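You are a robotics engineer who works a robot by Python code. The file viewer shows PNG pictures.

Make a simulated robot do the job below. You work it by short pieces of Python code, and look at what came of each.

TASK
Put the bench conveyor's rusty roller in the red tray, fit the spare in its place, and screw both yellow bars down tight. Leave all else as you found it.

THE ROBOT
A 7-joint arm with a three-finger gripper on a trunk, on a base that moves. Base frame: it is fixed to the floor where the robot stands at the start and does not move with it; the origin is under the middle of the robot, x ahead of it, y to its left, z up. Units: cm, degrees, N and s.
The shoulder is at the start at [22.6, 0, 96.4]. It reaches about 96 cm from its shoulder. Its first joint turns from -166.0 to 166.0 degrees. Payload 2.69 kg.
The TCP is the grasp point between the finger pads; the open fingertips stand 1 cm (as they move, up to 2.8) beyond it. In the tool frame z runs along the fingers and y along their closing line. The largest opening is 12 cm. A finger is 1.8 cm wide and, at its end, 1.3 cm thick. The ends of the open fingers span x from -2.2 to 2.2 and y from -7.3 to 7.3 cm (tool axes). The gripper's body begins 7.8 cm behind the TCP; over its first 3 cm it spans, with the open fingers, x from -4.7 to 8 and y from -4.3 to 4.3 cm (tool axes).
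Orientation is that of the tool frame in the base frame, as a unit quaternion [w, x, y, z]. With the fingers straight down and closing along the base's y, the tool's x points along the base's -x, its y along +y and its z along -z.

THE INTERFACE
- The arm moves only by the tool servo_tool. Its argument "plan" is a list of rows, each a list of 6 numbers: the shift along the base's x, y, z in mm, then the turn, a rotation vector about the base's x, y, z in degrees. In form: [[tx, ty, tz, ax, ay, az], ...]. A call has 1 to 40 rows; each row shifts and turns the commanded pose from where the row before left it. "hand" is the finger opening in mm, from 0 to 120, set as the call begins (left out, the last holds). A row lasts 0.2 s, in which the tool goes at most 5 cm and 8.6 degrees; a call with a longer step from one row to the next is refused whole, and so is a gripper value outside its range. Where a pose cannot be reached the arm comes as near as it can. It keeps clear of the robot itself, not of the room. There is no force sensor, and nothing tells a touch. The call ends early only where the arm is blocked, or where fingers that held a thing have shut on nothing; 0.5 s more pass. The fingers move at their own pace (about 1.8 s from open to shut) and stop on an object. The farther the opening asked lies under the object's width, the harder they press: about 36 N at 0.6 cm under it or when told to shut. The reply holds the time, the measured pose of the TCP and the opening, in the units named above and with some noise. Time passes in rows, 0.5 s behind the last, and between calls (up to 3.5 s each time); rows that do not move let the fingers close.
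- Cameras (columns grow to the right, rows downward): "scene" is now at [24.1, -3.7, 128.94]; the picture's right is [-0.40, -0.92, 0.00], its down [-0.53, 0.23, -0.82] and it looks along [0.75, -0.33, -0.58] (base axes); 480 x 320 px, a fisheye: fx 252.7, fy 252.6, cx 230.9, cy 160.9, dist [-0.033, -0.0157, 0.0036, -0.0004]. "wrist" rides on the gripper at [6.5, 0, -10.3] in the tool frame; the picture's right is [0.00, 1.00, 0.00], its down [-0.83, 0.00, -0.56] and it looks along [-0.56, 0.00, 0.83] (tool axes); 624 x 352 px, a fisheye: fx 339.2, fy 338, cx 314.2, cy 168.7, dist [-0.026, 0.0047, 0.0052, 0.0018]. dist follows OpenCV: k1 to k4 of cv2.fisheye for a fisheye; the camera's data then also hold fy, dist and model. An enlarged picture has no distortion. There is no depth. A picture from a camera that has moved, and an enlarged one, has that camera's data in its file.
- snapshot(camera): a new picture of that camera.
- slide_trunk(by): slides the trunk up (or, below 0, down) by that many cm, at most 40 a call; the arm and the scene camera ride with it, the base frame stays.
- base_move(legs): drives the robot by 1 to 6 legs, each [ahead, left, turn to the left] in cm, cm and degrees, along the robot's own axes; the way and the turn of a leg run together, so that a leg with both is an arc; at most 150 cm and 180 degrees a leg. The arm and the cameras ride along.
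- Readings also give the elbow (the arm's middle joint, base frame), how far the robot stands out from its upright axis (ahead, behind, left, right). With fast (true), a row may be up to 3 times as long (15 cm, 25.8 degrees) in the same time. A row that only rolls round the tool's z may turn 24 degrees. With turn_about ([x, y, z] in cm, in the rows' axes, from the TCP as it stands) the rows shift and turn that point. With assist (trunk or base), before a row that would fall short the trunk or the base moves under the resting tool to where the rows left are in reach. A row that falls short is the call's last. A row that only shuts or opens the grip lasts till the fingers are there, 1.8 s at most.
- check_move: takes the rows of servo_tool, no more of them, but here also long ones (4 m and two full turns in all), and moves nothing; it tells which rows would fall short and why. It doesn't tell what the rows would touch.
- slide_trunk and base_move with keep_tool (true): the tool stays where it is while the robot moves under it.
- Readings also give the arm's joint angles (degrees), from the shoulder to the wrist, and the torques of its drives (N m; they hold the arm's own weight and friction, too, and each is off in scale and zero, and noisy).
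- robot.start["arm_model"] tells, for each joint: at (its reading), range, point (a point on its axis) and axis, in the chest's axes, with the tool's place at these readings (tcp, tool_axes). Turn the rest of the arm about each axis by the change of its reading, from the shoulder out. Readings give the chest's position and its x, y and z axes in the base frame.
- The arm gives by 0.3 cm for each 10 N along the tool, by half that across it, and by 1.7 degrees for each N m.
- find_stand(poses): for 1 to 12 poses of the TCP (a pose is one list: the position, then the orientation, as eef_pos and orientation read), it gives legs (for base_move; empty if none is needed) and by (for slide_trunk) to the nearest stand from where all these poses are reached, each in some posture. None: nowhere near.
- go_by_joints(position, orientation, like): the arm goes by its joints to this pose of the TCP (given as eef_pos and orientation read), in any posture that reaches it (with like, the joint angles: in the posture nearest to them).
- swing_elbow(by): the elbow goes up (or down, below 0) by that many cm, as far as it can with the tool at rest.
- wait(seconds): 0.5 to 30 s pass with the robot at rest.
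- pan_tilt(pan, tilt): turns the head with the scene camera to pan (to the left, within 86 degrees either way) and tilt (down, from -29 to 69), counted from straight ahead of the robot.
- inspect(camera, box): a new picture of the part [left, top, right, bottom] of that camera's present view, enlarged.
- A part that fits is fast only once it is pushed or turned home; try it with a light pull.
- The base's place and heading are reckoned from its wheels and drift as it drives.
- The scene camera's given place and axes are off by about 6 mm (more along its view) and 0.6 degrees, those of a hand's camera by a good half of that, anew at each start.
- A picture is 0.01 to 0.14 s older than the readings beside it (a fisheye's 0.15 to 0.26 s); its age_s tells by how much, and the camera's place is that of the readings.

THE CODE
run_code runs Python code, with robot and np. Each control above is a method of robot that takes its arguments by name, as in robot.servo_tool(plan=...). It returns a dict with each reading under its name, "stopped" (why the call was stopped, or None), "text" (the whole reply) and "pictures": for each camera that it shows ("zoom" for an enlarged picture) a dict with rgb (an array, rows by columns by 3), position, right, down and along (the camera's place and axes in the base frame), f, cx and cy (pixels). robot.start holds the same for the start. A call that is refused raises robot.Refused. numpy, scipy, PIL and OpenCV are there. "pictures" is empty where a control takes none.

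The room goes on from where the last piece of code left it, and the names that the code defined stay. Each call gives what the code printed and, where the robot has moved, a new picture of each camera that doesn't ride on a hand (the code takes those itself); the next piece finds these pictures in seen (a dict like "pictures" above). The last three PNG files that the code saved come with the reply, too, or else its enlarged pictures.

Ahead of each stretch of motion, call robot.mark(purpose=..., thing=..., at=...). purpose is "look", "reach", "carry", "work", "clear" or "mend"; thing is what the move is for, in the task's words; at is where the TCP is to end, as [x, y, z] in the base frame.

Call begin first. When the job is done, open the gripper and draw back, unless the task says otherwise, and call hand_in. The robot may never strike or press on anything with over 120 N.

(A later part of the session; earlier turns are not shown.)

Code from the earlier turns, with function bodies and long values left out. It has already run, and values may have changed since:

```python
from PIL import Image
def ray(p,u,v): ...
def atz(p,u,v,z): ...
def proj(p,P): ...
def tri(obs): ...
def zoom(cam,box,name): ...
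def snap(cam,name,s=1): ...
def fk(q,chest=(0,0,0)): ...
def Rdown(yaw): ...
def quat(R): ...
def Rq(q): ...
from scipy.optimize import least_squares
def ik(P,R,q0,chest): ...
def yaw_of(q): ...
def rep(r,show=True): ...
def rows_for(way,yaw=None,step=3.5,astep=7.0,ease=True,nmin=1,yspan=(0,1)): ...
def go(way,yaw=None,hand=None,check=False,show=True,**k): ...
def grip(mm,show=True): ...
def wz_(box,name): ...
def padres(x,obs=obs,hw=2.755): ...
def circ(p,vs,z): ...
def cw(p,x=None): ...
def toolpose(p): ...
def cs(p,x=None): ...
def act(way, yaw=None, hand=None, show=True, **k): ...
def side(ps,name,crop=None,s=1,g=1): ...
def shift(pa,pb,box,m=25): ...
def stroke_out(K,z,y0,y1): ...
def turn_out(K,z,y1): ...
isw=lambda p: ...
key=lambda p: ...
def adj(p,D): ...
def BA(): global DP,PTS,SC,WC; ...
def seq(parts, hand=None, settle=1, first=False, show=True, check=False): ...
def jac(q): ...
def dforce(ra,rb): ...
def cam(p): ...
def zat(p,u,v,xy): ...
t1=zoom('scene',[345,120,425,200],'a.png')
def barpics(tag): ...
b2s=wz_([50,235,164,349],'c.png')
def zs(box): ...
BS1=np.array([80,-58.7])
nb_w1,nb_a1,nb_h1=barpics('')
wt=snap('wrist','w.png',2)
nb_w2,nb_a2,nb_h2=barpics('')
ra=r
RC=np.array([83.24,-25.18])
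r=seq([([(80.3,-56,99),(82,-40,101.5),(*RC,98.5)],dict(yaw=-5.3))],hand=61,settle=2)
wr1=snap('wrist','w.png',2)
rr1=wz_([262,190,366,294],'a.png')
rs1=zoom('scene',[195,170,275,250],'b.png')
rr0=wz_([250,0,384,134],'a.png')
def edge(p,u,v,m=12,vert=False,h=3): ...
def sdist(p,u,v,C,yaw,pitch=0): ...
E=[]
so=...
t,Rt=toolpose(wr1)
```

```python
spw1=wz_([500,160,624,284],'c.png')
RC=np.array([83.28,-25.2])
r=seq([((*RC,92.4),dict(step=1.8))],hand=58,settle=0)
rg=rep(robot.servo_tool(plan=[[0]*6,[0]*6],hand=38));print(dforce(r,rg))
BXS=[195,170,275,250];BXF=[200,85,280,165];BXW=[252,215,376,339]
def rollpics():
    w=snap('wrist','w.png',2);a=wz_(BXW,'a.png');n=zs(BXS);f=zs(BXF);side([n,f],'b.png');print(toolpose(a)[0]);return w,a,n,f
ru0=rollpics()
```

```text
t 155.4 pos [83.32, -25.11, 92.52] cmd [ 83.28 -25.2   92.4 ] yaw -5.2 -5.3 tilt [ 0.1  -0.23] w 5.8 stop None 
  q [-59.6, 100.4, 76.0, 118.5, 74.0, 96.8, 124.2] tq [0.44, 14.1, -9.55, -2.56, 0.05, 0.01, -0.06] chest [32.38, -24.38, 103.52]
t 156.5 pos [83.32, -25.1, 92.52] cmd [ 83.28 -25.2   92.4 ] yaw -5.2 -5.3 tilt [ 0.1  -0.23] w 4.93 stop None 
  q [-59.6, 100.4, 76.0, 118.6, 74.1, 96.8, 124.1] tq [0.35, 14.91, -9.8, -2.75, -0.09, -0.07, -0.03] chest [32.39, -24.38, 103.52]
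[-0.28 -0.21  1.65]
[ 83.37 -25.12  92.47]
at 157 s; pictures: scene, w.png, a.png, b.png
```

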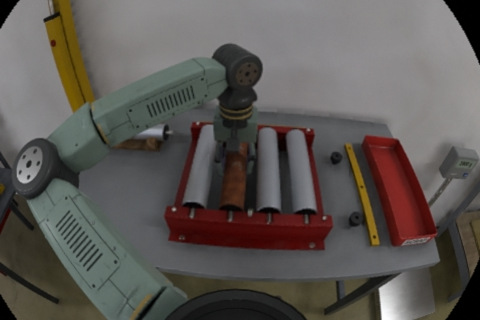

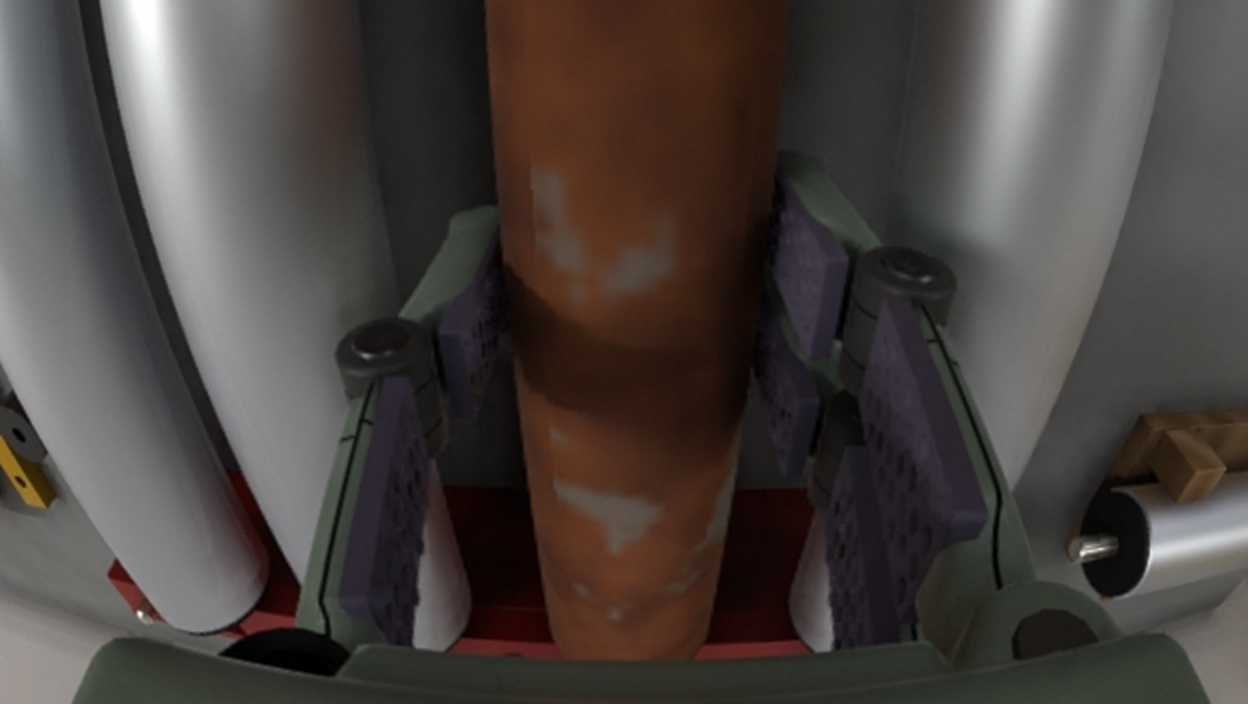

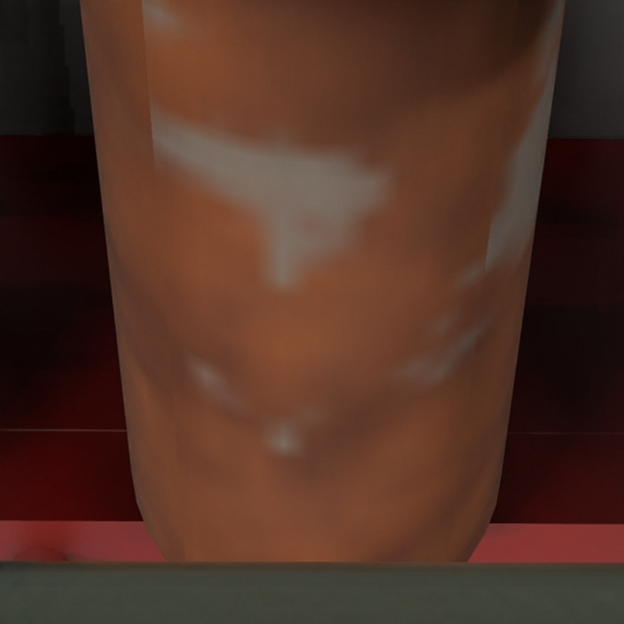

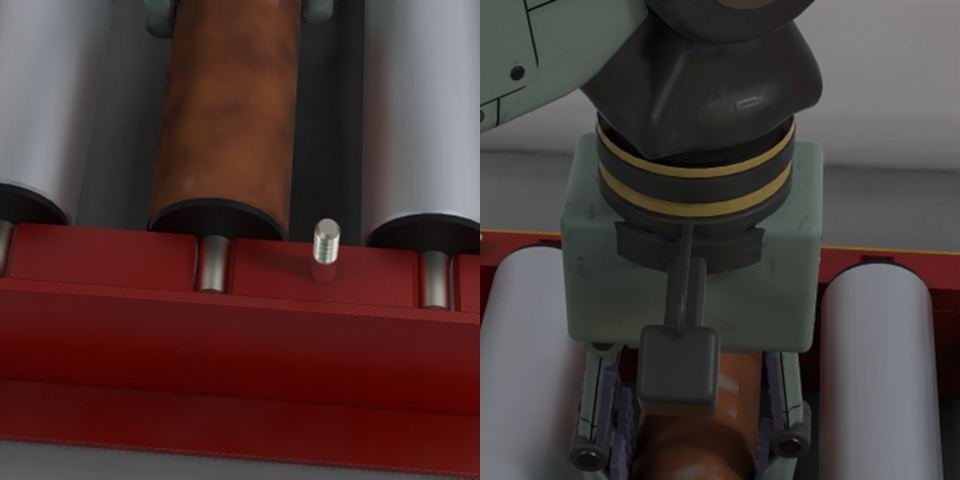

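```python
spw2=wz_([500,200,624,324],'c.png')
TR=np.array([79.1,-71.05])
robot.mark(purpose='carry',thing='rusty roller',at=[79.1,-71.05,89.0])
r=seq([((*RC,94.4),dict(step=0.7))],settle=1);print(dforce(rg,r));rl=r
ru1=rollpics();sh=shift(ru0[1],ru1[1],(160,120,420,300));print(sh)
if abs(sh[1])<10 and r['eef_pos'][2]>94:
    ra=seq([((*RC,99.5),dict(step=2.6,ease=False)),([(83.1,-28,101.3),(81.2,-50,101.5),(79.3,-68.5,99.5),(*TR,94.5)],dict(step=3.6))],settle=1)
snap('wrist','w.png',2);tz=zoom('scene',[330,115,470,255],'c.png');side([ru0[2],ru1[2]],'b.png')
```

```text
t 157.7 pos [83.38, -25.22, 94.56] cmd [ 83.28 -25.2   94.4 ] yaw -5.2 -5.3 tilt [-0.01 -0.23] w 4.93 stop None 
  q [-59.4, 101.7, 73.9, 117.2, 72.0, 98.3, 124.5] tq [0.14, 16.08, -11.94, -3.81, -0.03, 0.15, -0.05] chest [32.42, -24.38, 103.51]
[-0.09  0.89  6.41]
[ 83.26 -24.98  94.35]
[-1.21  0.03  0.99]
t 162.8 pos [79.08, -71.17, 94.58] cmd [ 79.1  -71.05  94.5 ] yaw -5.2 -5.3 tilt [ 0.1  -0.23] w 4.93 stop None 
  q [12.6, 107.7, 89.9, 75.8, 73.0, 94.2, 96.2] tq [0.4, 23.23, -11.91, -3.93, -0.05, 0.08, 0.06] chest [32.43, -24.36, 103.49]
at 163 s; pictures: scene, w.png, c.png, b.png
```

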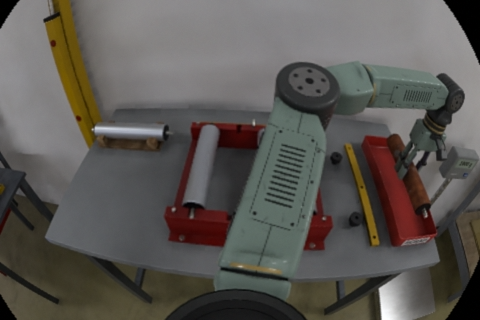

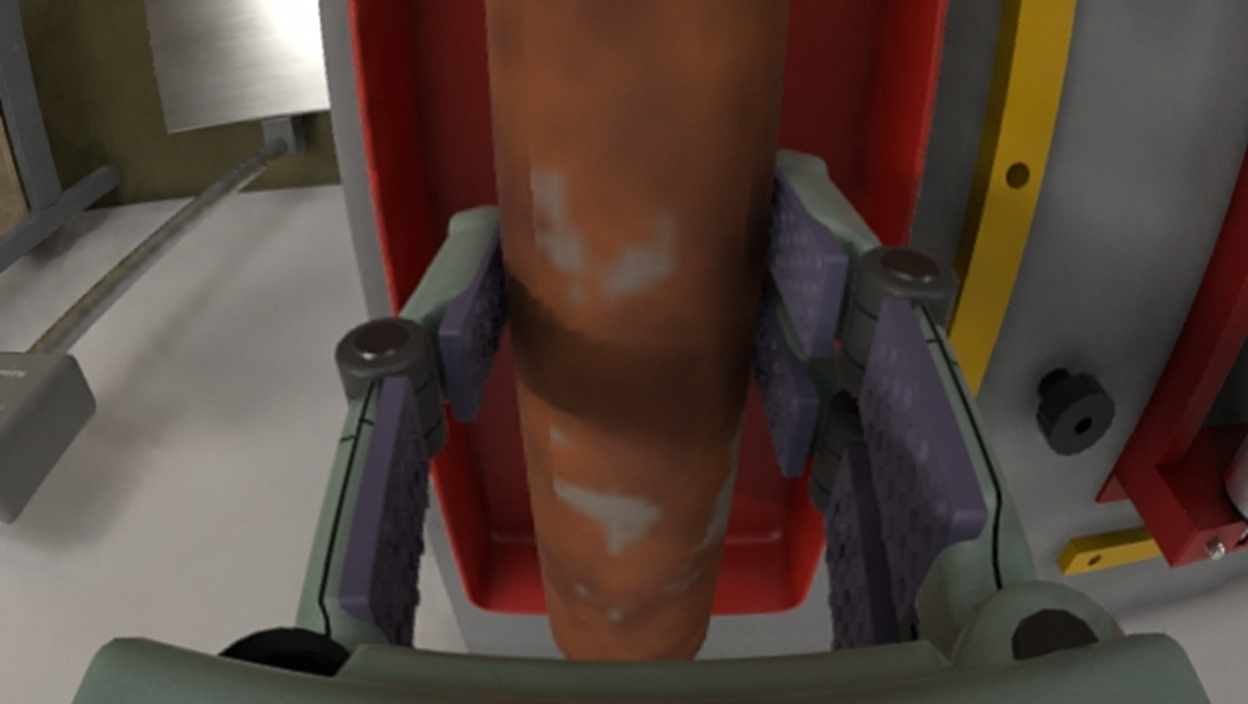

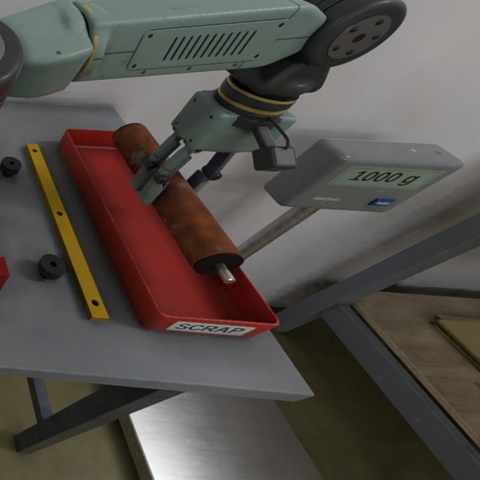

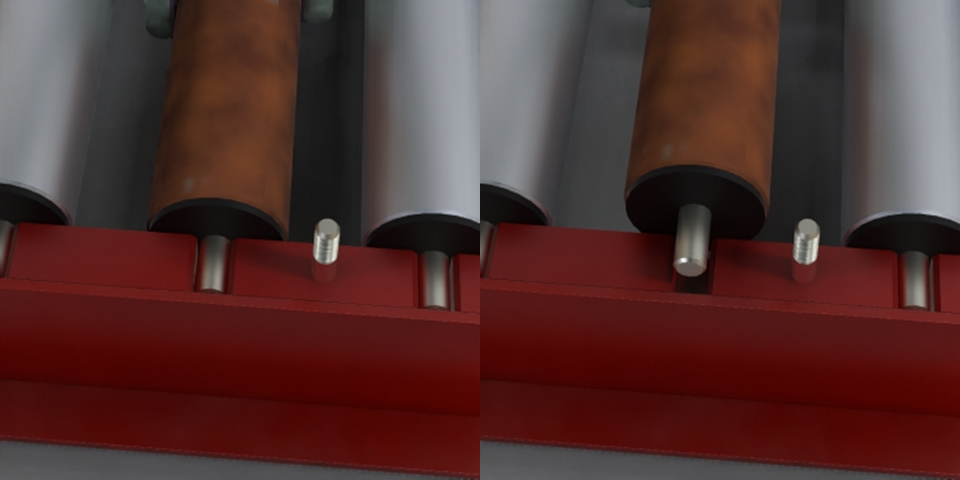

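```python
print('near tip',atz(cam(tz),230,280,93.45),'tray near rim',atz(cam(tz),218,319,89.7))
ra=seq([((*TR,90.2),dict(step=2))],settle=0)
r=seq([((*TR,88.95),dict(step=0.42,ease=False))]);print(dforce(ra,r))
snap('wrist','w.png');tz=zoom('scene',[330,115,470,255],'c.png')
```

```text
near tip [ 64.57 -69.84  93.45] tray near rim [ 61.43 -68.9   89.7 ]
t 164.4 pos [79.04, -70.94, 90.27] cmd [ 79.1  -71.05  90.2 ] yaw -5.2 -5.3 tilt [ 0.1  -0.23] w 4.93 stop None 
  q [12.0, 104.6, 92.1, 78.4, 75.4, 90.7, 95.0] tq [0.12, 24.13, -12.36, -3.11, -0.04, 0.13, -0.03] chest [32.42, -24.35, 103.49]
t 165.3 pos [79.18, -70.9, 89.26] cmd [ 79.1  -71.05  88.95] yaw -5.2 -5.3 tilt [ 0.1  -0.23] w 4.93 stop None 
  q [11.9, 103.8, 92.6, 78.9, 76.0, 89.9, 94.9] tq [0.42, 20.69, -10.28, -3.31, 0.08, -0.16, 0.04] chest [32.39, -24.32, 103.51]
[ 0.65 -1.46 -7.06]
at 165 s; pictures: scene, w.png, c.png
```

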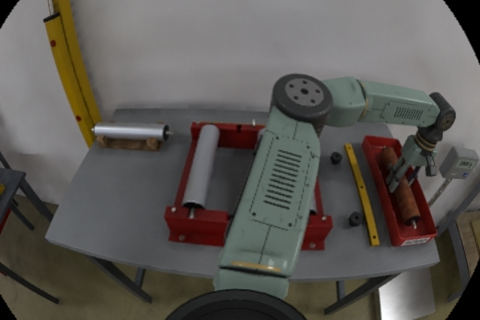

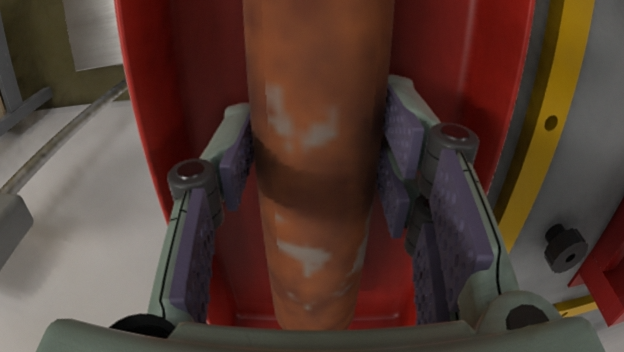

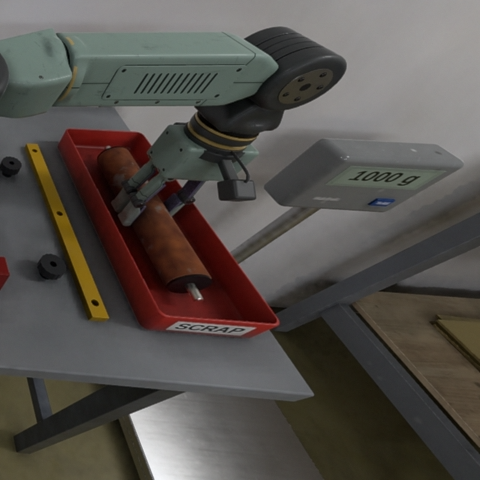

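```python
side([spw1,spw2],'a.png');Image.fromarray(b2s['rgb']).save('b.png')
spL=zs([75,105,135,165]);spR=zs([130,105,190,165]);side([spL,spR],'c.png')
```

```text
at 165 s; pictures: a.png, b.png, c.png
```

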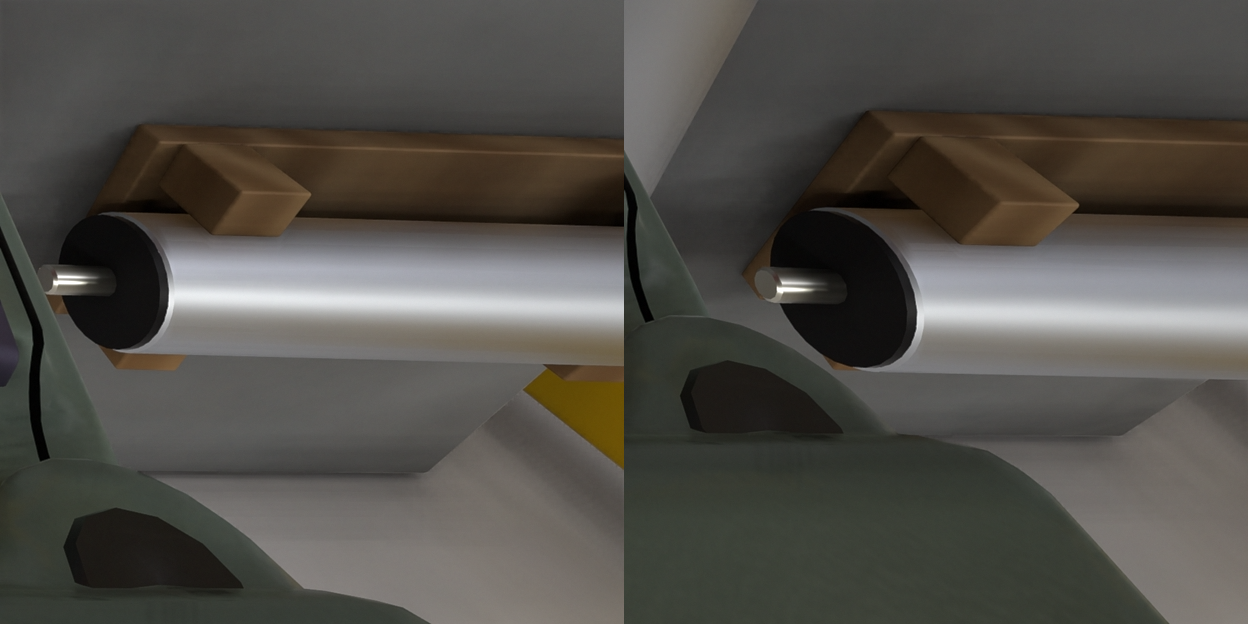

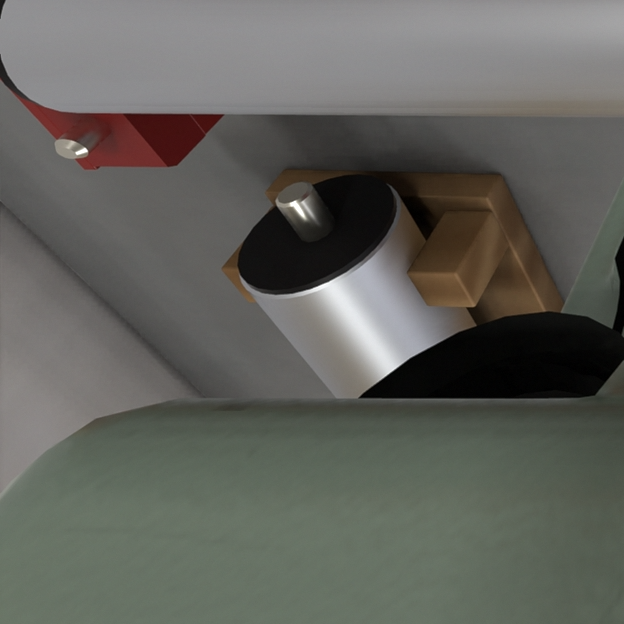

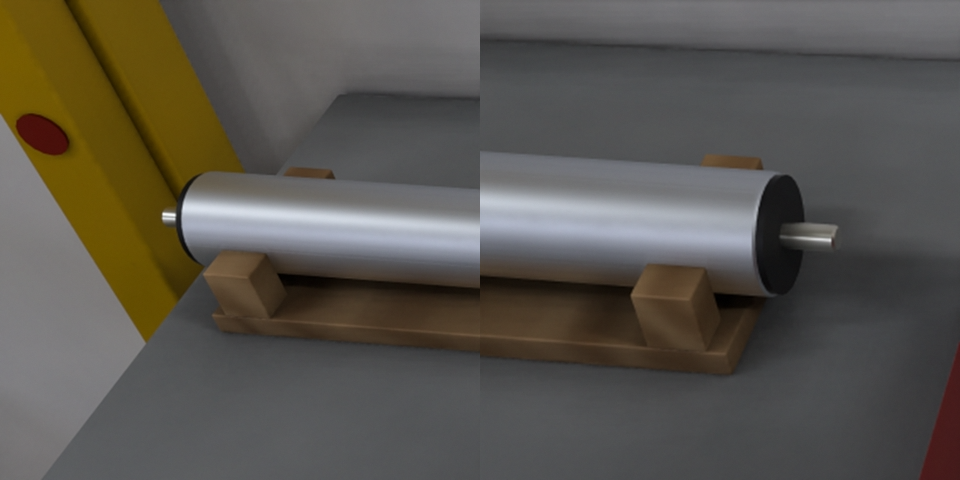

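```python
TRt,e=tri([(cam(spw1),46,278.5),(cam(spw2),142,284.5),(cam(b2s),294,193),(cam(spR),357,238)]);print(TRt,e)
TL=atz(cam(spL),164.5,217,TRt[2]);print(TL,np.linalg.norm(TL-TRt),np.degrees(np.arctan2(-(TL-TRt)[0],(TL-TRt)[1])),(TL+TRt)/2)
print('rusty near tip',atz(cam(ru1[2]),209,269,93.45),ru1[1]['tcp'])
print('block top',tri([(cam(spw1),242,191),(cam(spw2),376,202),(cam(b2s),458,273),(cam(spR),218,300)]))
SP=((TL+TRt)/2)[:2]
seq([((*TR,96),dict(step=3,ease=False)),([(80,-66,101),(88,-32,103),(97.5,-1,101.5),(*SP,97)],dict(yaw=84.7,step=4.6))],check=True)
```

```text
[98.94 -7.46 88.81] [0.08, 0.12, 0.16, 0.05]
[102.37  22.05  88.81] 29.70726714037599 -6.631681702744832 [100.65   7.3   88.81]
rusty near tip [ 68.44 -23.76  93.45] [ 83.38 -25.22  94.56]
block top (array([94.61, -2.9 , 89.38]), [0.02, 0.17, 0.15, 0.03])
29 every row is in reach
at 165 s; pictures: scene
```

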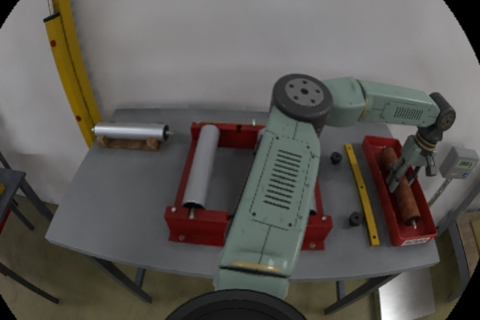

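```python
robot.mark(purpose='clear',thing='rusty roller',at=[79.1,-71.05,96])
r=seq([((*TR,95),dict(step=3,ease=False))],hand=64,first=True,settle=0)
SP=np.array([100.35,7.3])
robot.mark(purpose='reach',thing='spare roller',at=[100.35,7.3,89.8])
r=seq([([(80,-66,100.5),(88,-32,102.5),(97.5,-1,100.5),(*SP,95.9)],dict(yaw=84.2,step=4.6))],settle=2)
ws1=snap('wrist','w.png',2);print(toolpose(ws1)[0])
sr1=wz_([262,190,366,294],'a.png');sr0=wz_([250,0,384,134],'b.png');side([sr0,sr1],'a.png')
tz=zoom('scene',[330,115,470,255],'c.png')
```

```text
t 167.8 pos [79.25, -71.02, 95.13] cmd [ 79.1  -71.05  95.  ] yaw -5.2 -5.3 tilt [ 0.1  -0.23] w 6.41 stop None 
  q [12.7, 107.8, 89.5, 75.5, 72.9, 94.7, 96.4] tq [-0.13, 20.45, -9.62, -2.68, 0.01, 0.02, -0.07] chest [32.4, -24.33, 103.5]
t 173.4 pos [100.4, 7.31, 95.92] cmd [100.35   7.3   95.9 ] yaw 84.7 84.2 tilt [-0.08 -0.08] w 6.41 stop None 
  q [-54.7, 103.6, 86.8, 50.7, 81.2, 101.1, 98.3] tq [-0.81, 24.65, -7.65, -1.31, 0.06, 0.03, -0.08] chest [32.26, -24.44, 103.32]
[100.34   7.44  95.89]
at 173 s; pictures: scene, b.png, a.png, c.png
```

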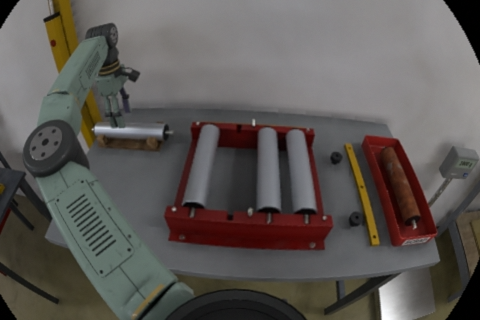

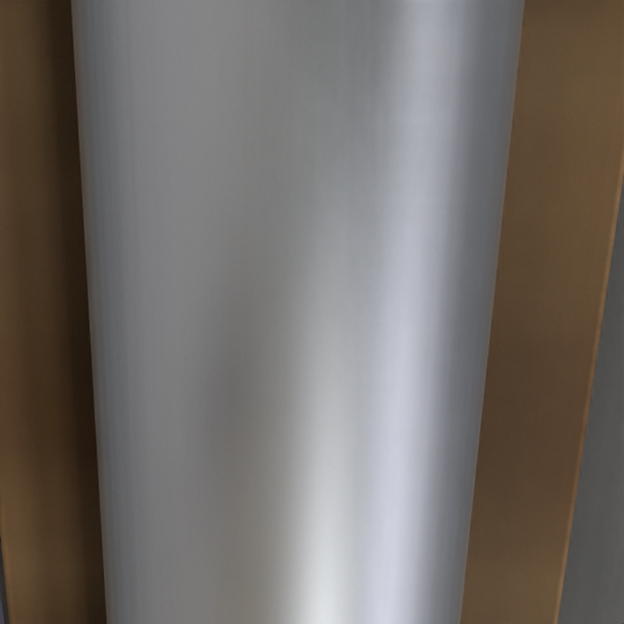

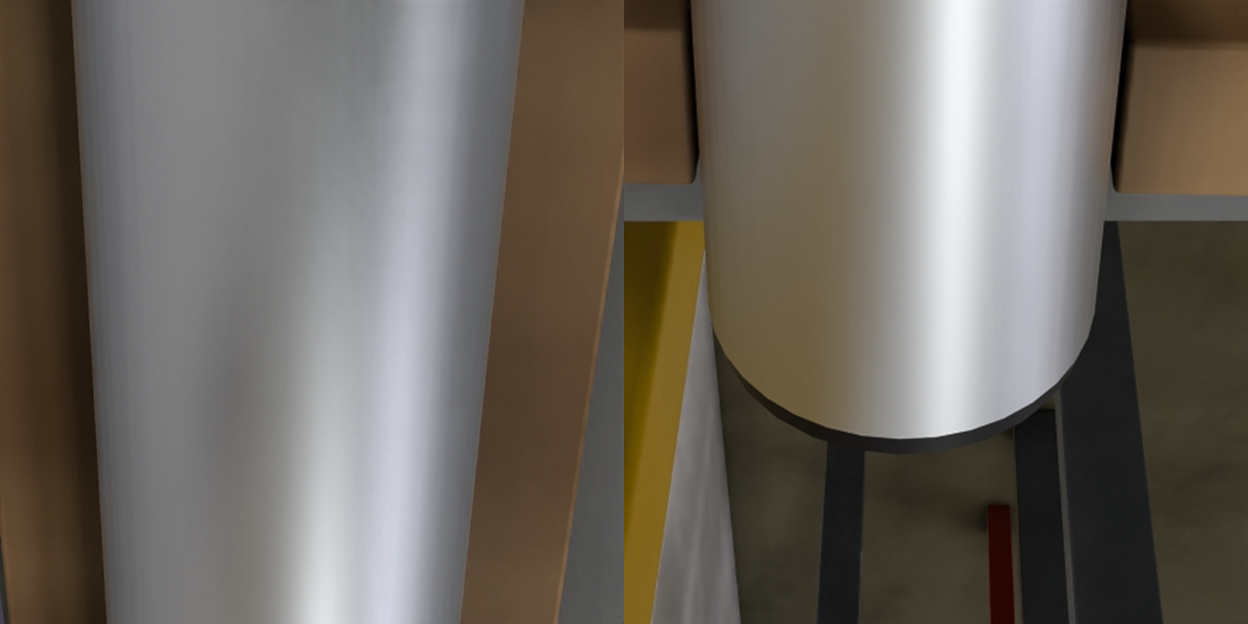

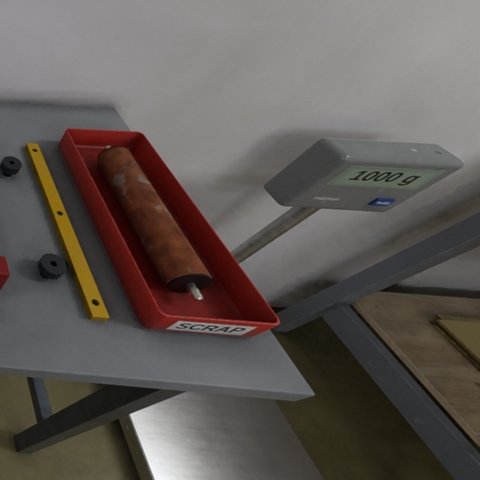

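```python
def fitroll(p0,p1,e0,e1,end):
    t,Rt=toolpose(p0);y0=np.degrees(np.arctan2(-Rt[1,0],-Rt[0,0]))
    a=np.array([np.cos(np.radians(y0)),np.sin(np.radians(y0)),0]);l=np.array([-a[1],a[0],0])
    E=[(cam(p0),*edge(p0,*uv,m=7)) for uv in e0]+[(cam(p1),*edge(p1,*uv,m=7)) for uv in e1]
    so=least_squares(lambda x:[abs(sdist(p,u,v,t+l*x[0]+[0,0,x[1]],y0+x[2]))-2.5 for p,u,v in E],[0,-7,0],loss='soft_l1',f_scale=.03)
    x=so.x;e=atz(cam(p1),*end,t[2]+x[1]+2.5)
    print('tool',t,round(y0,2),'left,dz,dyaw',x,'end ahead',round((e-t)@a,2),'res',so.fun)
    return x,(e-t)@a,a,l
A=fitroll(rr0,rr1,[(93,20),(105,200),(119,400),(132,600),(537,20),(520,200),(503,400),(485,600)],[(111,20),(118,150),(127,270),(535,20),(524,150),(513,270)],(318,447))
B=fitroll(sr0,sr1,[(73,20),(83,200),(95,400),(106,600),(522,20),(503,200),(483,400),(462,600)],[(69,20),(82,250),(85,290),(500,20),(478,250),(474,290)],(277,439))
```

```text
tool [ 83.22 -25.18  98.66] -4.99 left,dz,dyaw [-0.03 -7.3   0.04] end ahead 12.17 res [-0.01 -0.01 -0.   -0.   -0.   -0.01 -0.   -0.    0.    0.01  0.01  0.
  0.01  0.01]
tool [100.34   7.44  95.89] 84.79 left,dz,dyaw [-0.28 -7.06 -1.16] end ahead 11.65 res [-0.01 -0.01 -0.    0.   -0.01 -0.   -0.    0.    0.01  0.    0.01  0.
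  0.    0.01]
at 173 s; pictures: none, as the robot has not moved
```

```python
SP=(np.r_[SP,0]+B[2]*(-0.49)+B[3]*(-0.25))[:2];print(SP)
r=seq([((*SP,90.04),dict(yaw=83.0,step=2))],settle=0)
rg=rep(robot.servo_tool(plan=[[0]*6,[0]*6],hand=38));print(dforce(r,rg))
sg0=wz_(BXW,'a.png')
robot.mark(purpose='carry',thing='spare roller',at=[83.28,-25.2,92.4])
r=seq([((*SP,96),dict(step=1.8))],settle=0);print(dforce(rg,r))
sg1=wz_(BXW,'a.png');side([ru1[1],sg0,sg1],'a.png',s=0.7);snap('wrist','w.png',2);zoom('scene',[70,70,190,190],'c.png');
```

```text
[100.55   6.79]
t 174.7 pos [100.61, 7.03, 90.09] cmd [100.55   6.79  90.04] yaw 83.2 83.0 tilt [-0.16  0.01] w 6.41 stop None 
  q [-56.4, 99.3, 88.7, 56.0, 83.0, 96.4, 96.9] tq [-0.26, 24.43, -8.73, -1.17, -0.14, 0.1, -0.01] chest [32.25, -24.43, 103.32]
t 175.8 pos [100.61, 7.03, 90.1] cmd [100.55   6.79  90.04] yaw 83.2 83.0 tilt [-0.16  0.01] w 4.91 stop None 
  q [-56.5, 99.3, 88.6, 56.1, 83.0, 96.4, 96.8] tq [-0.06, 23.99, -8.46, -1.45, -0.08, 0.13, -0.01] chest [32.26, -24.43, 103.32]
[ 0.03  0.13 -0.77]
t 177.0 pos [100.52, 6.95, 96.01] cmd [100.55   6.79  96.  ] yaw 83.2 83.0 tilt [-0.33 -0.14] w 4.91 stop None 
  q [-54.2, 103.9, 86.8, 50.8, 81.1, 101.3, 99.1] tq [-0.4, 27.94, -9.25, -1.75, 0.02, 0.05, -0.03] chest [32.29, -24.43, 103.31]
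[0.17 0.67 5.93]
at 177 s; pictures: scene, a.png, w.png, c.png
```

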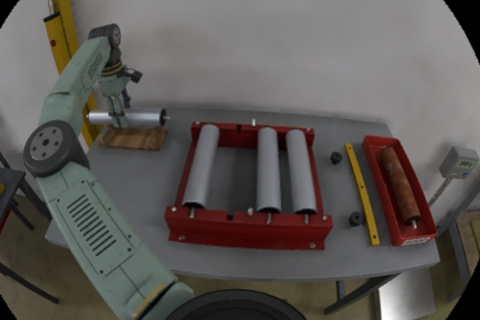

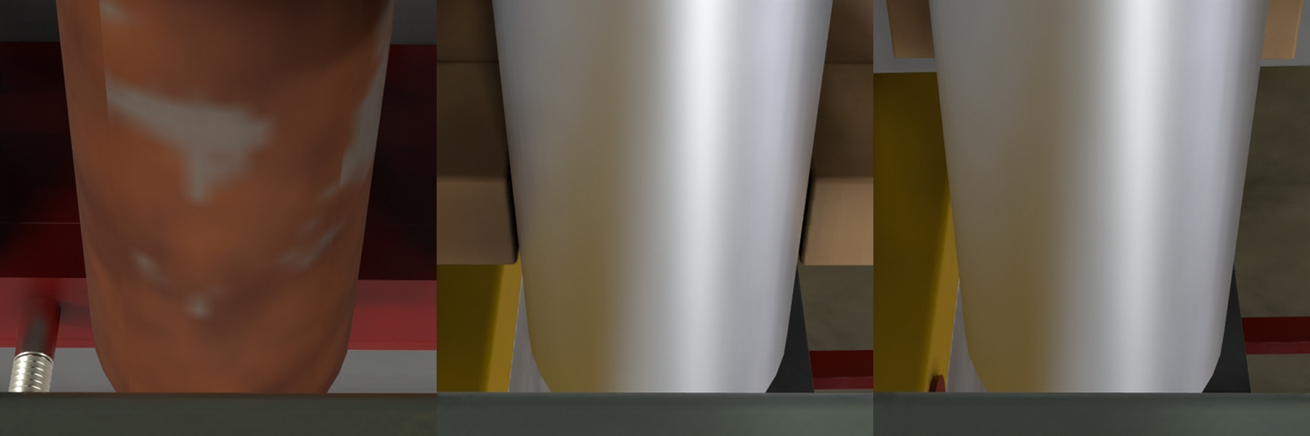

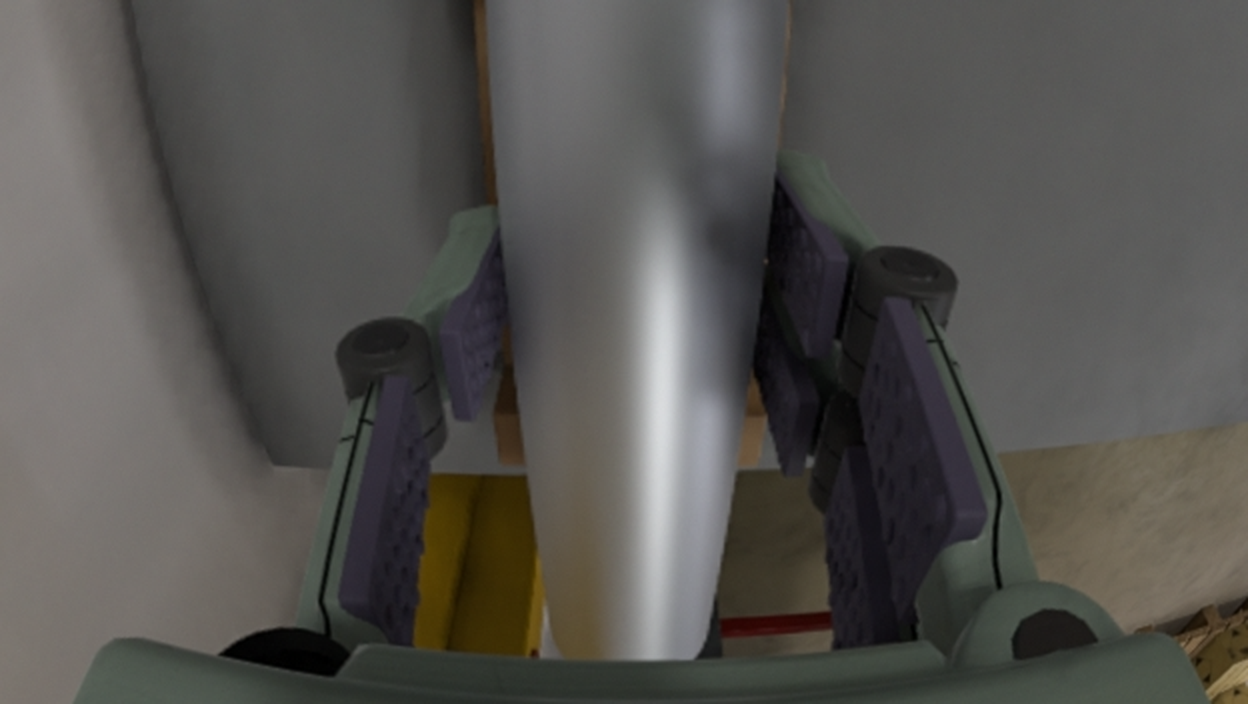

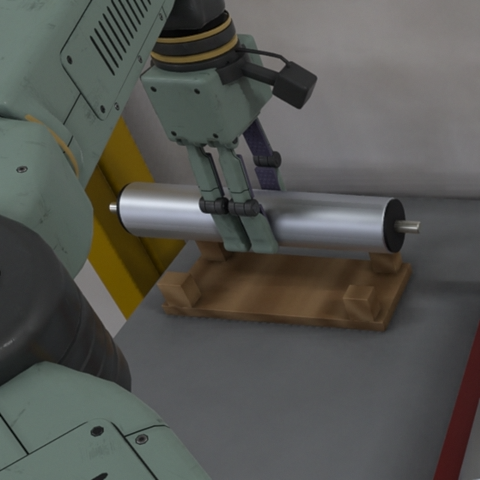

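```python
ra=seq([([(99.5,5.8,99.8),(92,-8,101.7),(84.2,-23.6,100.6),(*RC,98.2),(*RC,94.4)],dict(yaw=-5.3,yspan=(0.08,0.82),step=3.2,astep=7))],settle=2)
sp_1=rollpics();side([ru1[2],sp_1[2]],'b.png',(120,130,360,330),2.5,1.6);side([ru1[1],sp_1[1]],'a.png')
print('tip',shift(ru1[2],sp_1[2],(192,245,228,280)),'stud',shift(ru1[2],sp_1[2],(305,212,345,285)))
```

```text
t 181.8 pos [83.41, -25.08, 94.42] cmd [ 83.28 -25.2   94.4 ] yaw -5.0 -5.299999999999997 tilt [0.01 0.11] w 4.91 stop None 
  q [-60.1, 104.7, 75.8, 117.3, 70.5, 95.5, 125.1] tq [0.29, 15.84, -11.7, -4.01, -0.01, 0.14, -0.06] chest [32.37, -24.41, 103.35]
[ 83.31 -25.29  94.47]
tip [ 0.74 -1.75  0.99] stud [0.24 1.03 0.99]
at 182 s; pictures: scene, w.png, b.png, a.png
```

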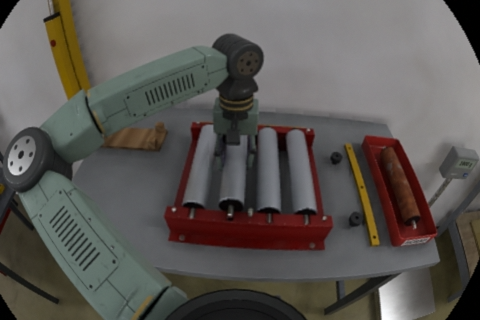

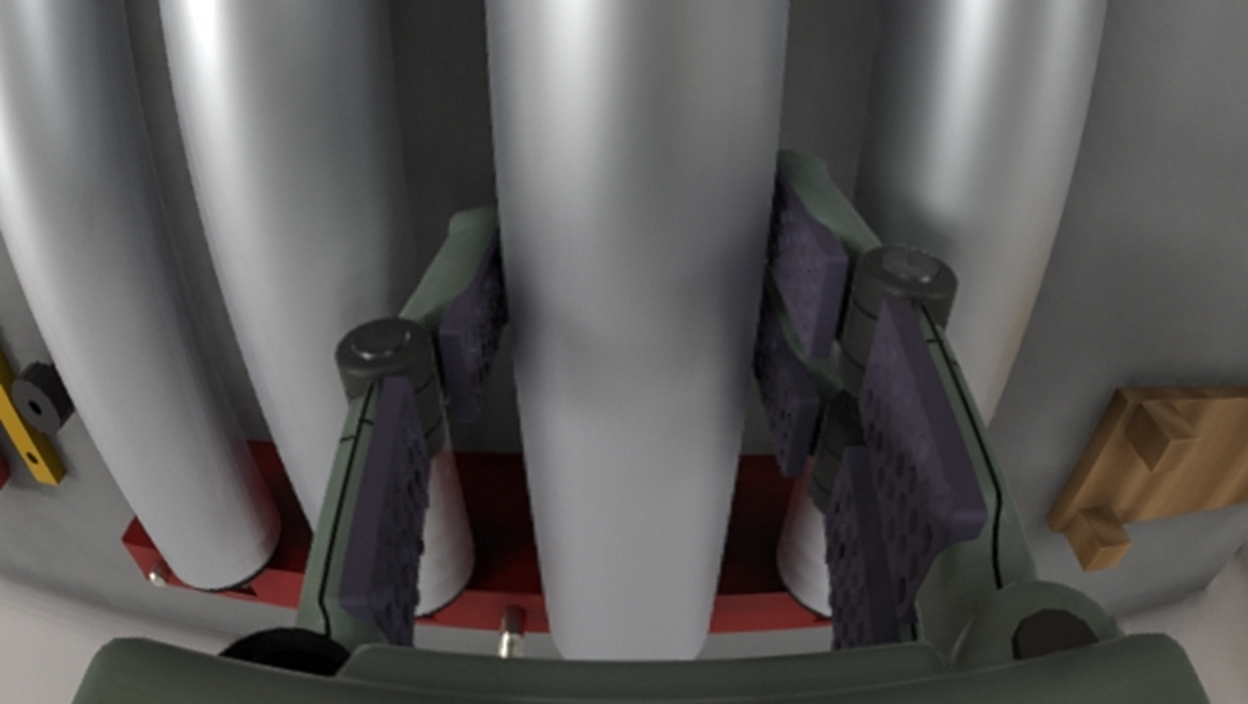

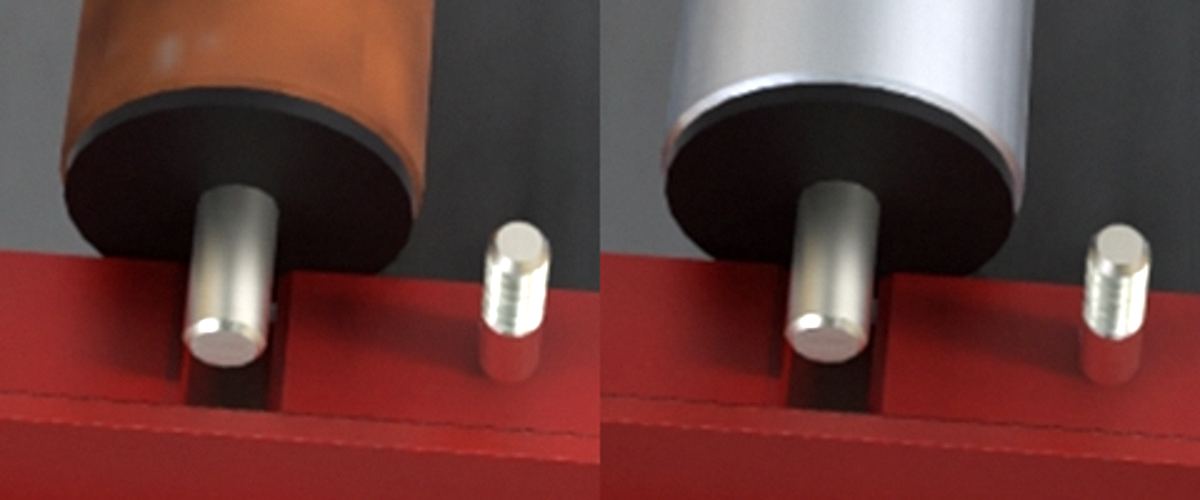

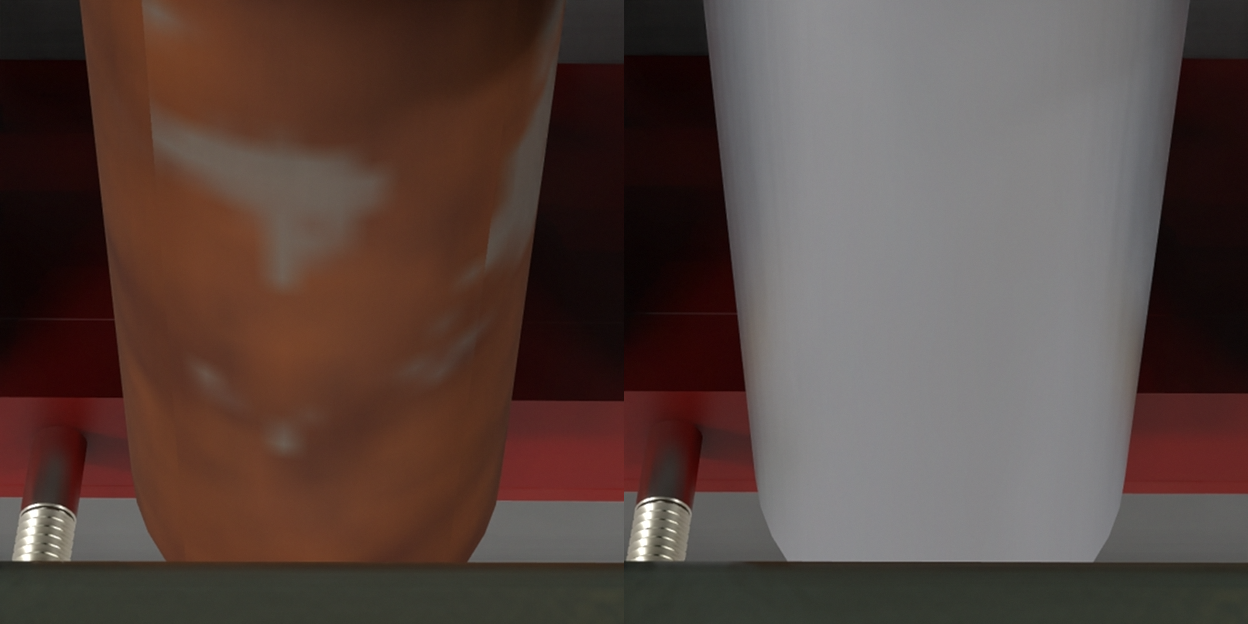

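```python
RC2=RC+[-0.11,-0.06]
r=seq([((*RC2,93.8),dict(yaw=-5.58,step=0.7,ease=False)),((*RC2,92.25),dict(step=0.4,ease=False))],settle=1);print(dforce(ra,r))
sp_0=rollpics();side([ru0[2],sp_0[2]],'b.png',(120,130,360,330),2.5,1.6);side([ru0[1],sp_0[1]],'a.png')
```

```text
t 183.1 pos [83.31, -25.06, 92.54] cmd [ 83.17 -25.26  92.25] yaw -5.4 -5.58 tilt [0.01 0.11] w 4.91 stop None 
  q [-60.1, 103.3, 77.8, 118.6, 72.6, 94.2, 124.9] tq [1.07, 13.87, -9.05, -2.86, -0.12, -0.51, 0.06] chest [32.33, -24.38, 103.37]
[ 0.89 -2.47 -8.99]
[ 83.37 -25.13  92.47]
at 183 s; pictures: scene, w.png, b.png, a.png
```

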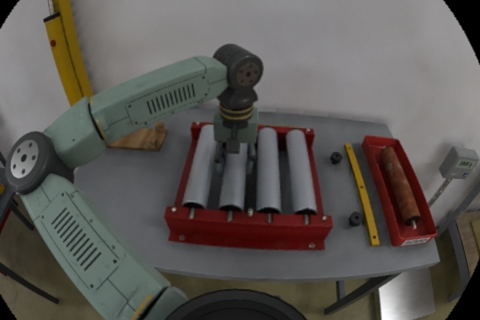

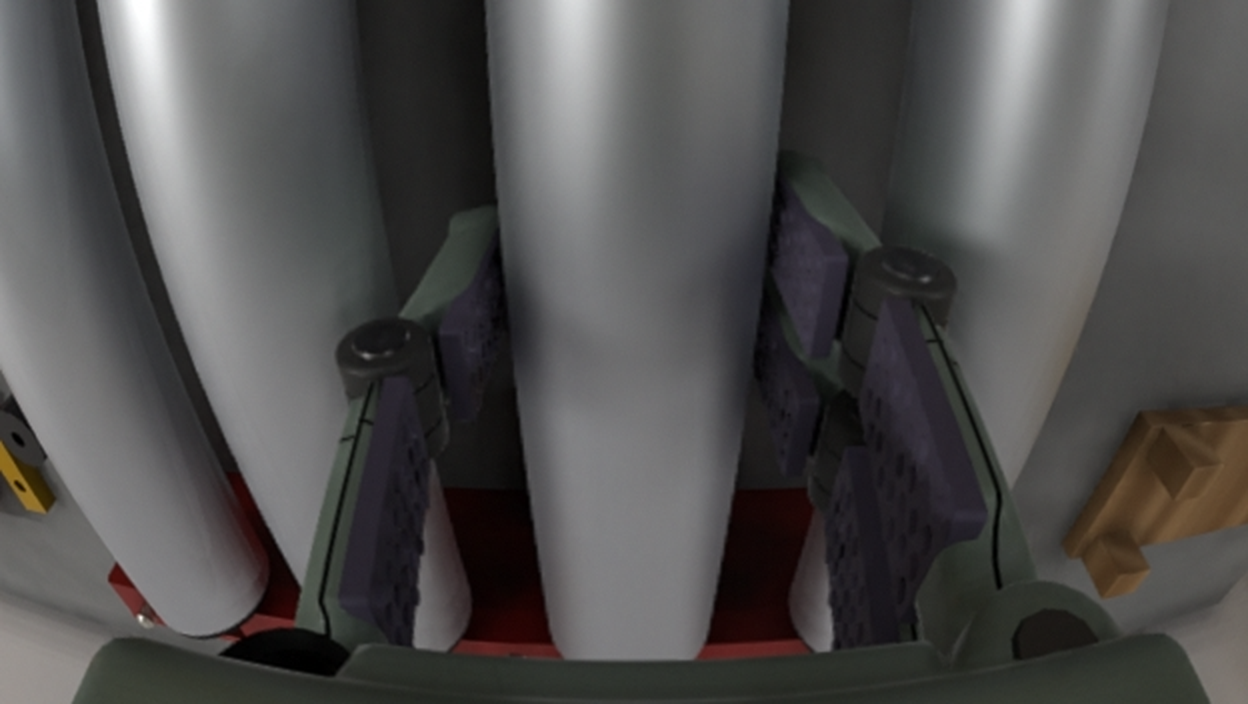

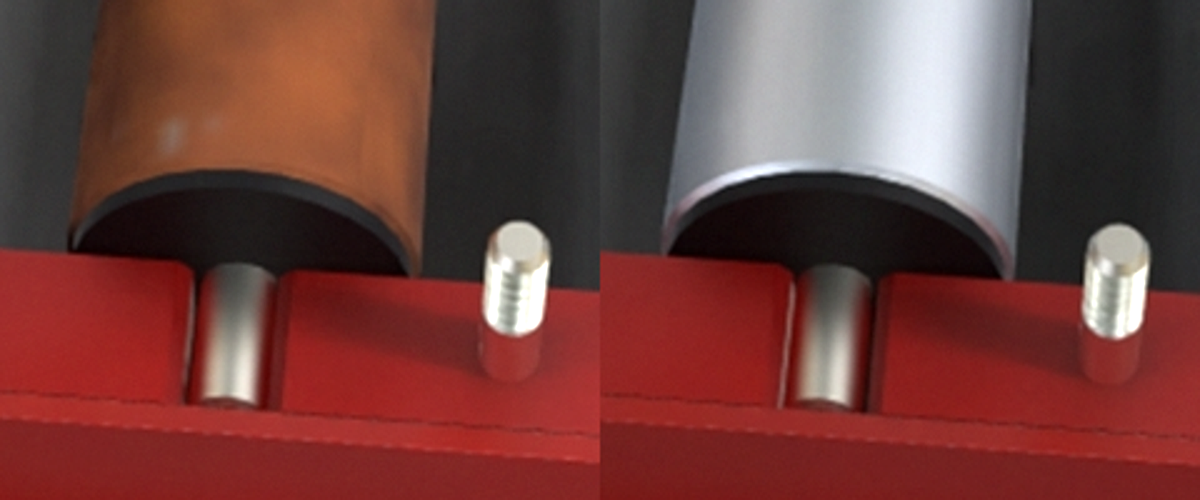

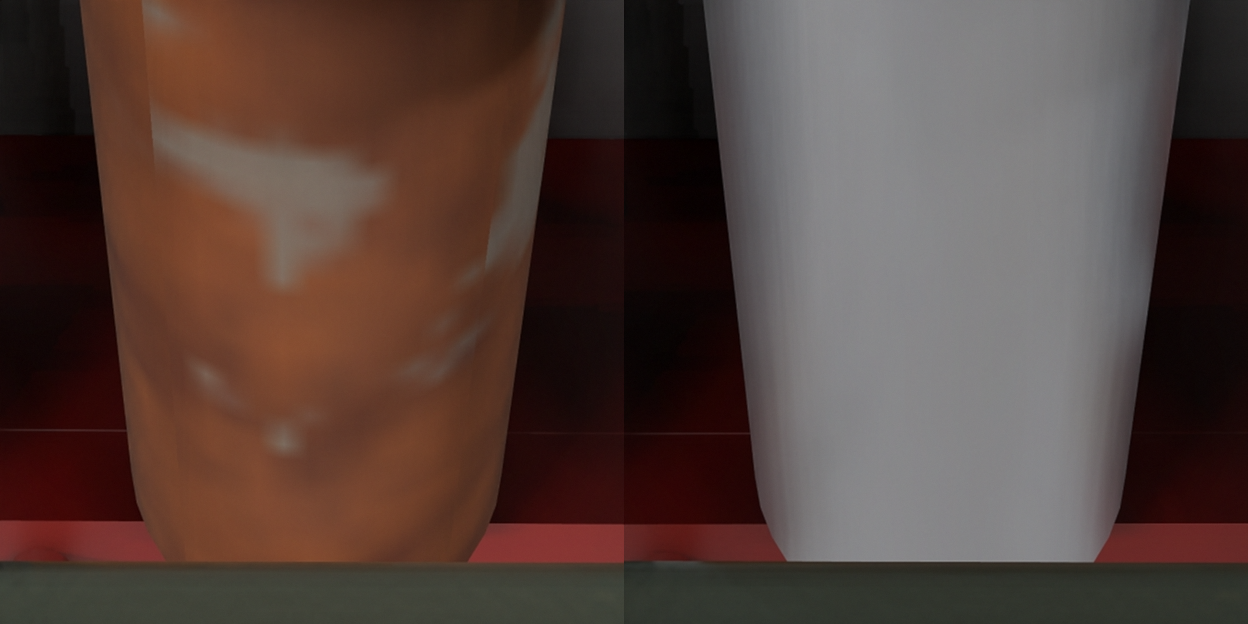

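```python
robot.mark(purpose='clear',thing='spare roller',at=[83.2,-25.2,98.5])
r=seq([((83.2,-25.22,98.5),dict(step=2.2,ease=False))],hand=58,first=True,settle=0)
chk=wz_([262,190,366,294],'a.png');side([rr1,chk],'c.png')
robot.mark(purpose='reach',thing='near yellow bar',at=[80,-58.7,88.1])
r=seq([([(83,-28,100.3),(81.6,-43,100.5),(80.2,-56.5,97),(*BS1,91.6)],dict(yaw=-5.4))],hand=34,settle=1)
wb3=snap('wrist','w.png',2)
b3=wz_([264,45,368,149],'a.png');b3h=wz_([260,235,364,339],'a.png');side([b3,b3h],'a.png');print(toolpose(b3)[0])
```

```text
t 185.0 pos [83.12, -25.17, 98.62] cmd [ 83.2  -25.22  98.5 ] yaw -5.4 -5.58 tilt [0.01 0.11] w 5.81 stop None 
  q [-59.8, 107.2, 71.4, 114.6, 66.5, 99.0, 126.1] tq [0.35, 14.19, -9.06, -4.27, 0.02, 0.13, -0.03] chest [32.36, -24.4, 103.35]
t 188.7 pos [80.0, -58.71, 91.54] cmd [ 80.  -58.7  91.6] yaw -5.4 -5.4 tilt [-0.22  0.13] w 3.41 stop None 
  q [-8.5, 108.0, 88.3, 98.5, 71.9, 89.0, 95.4] tq [-0.67, 17.14, -10.38, -3.12, 0.05, 0.0, -0.05] chest [32.35, -24.4, 103.35]
[ 80.06 -58.6   91.61]
at 189 s; pictures: scene, c.png, w.png, a.png
```

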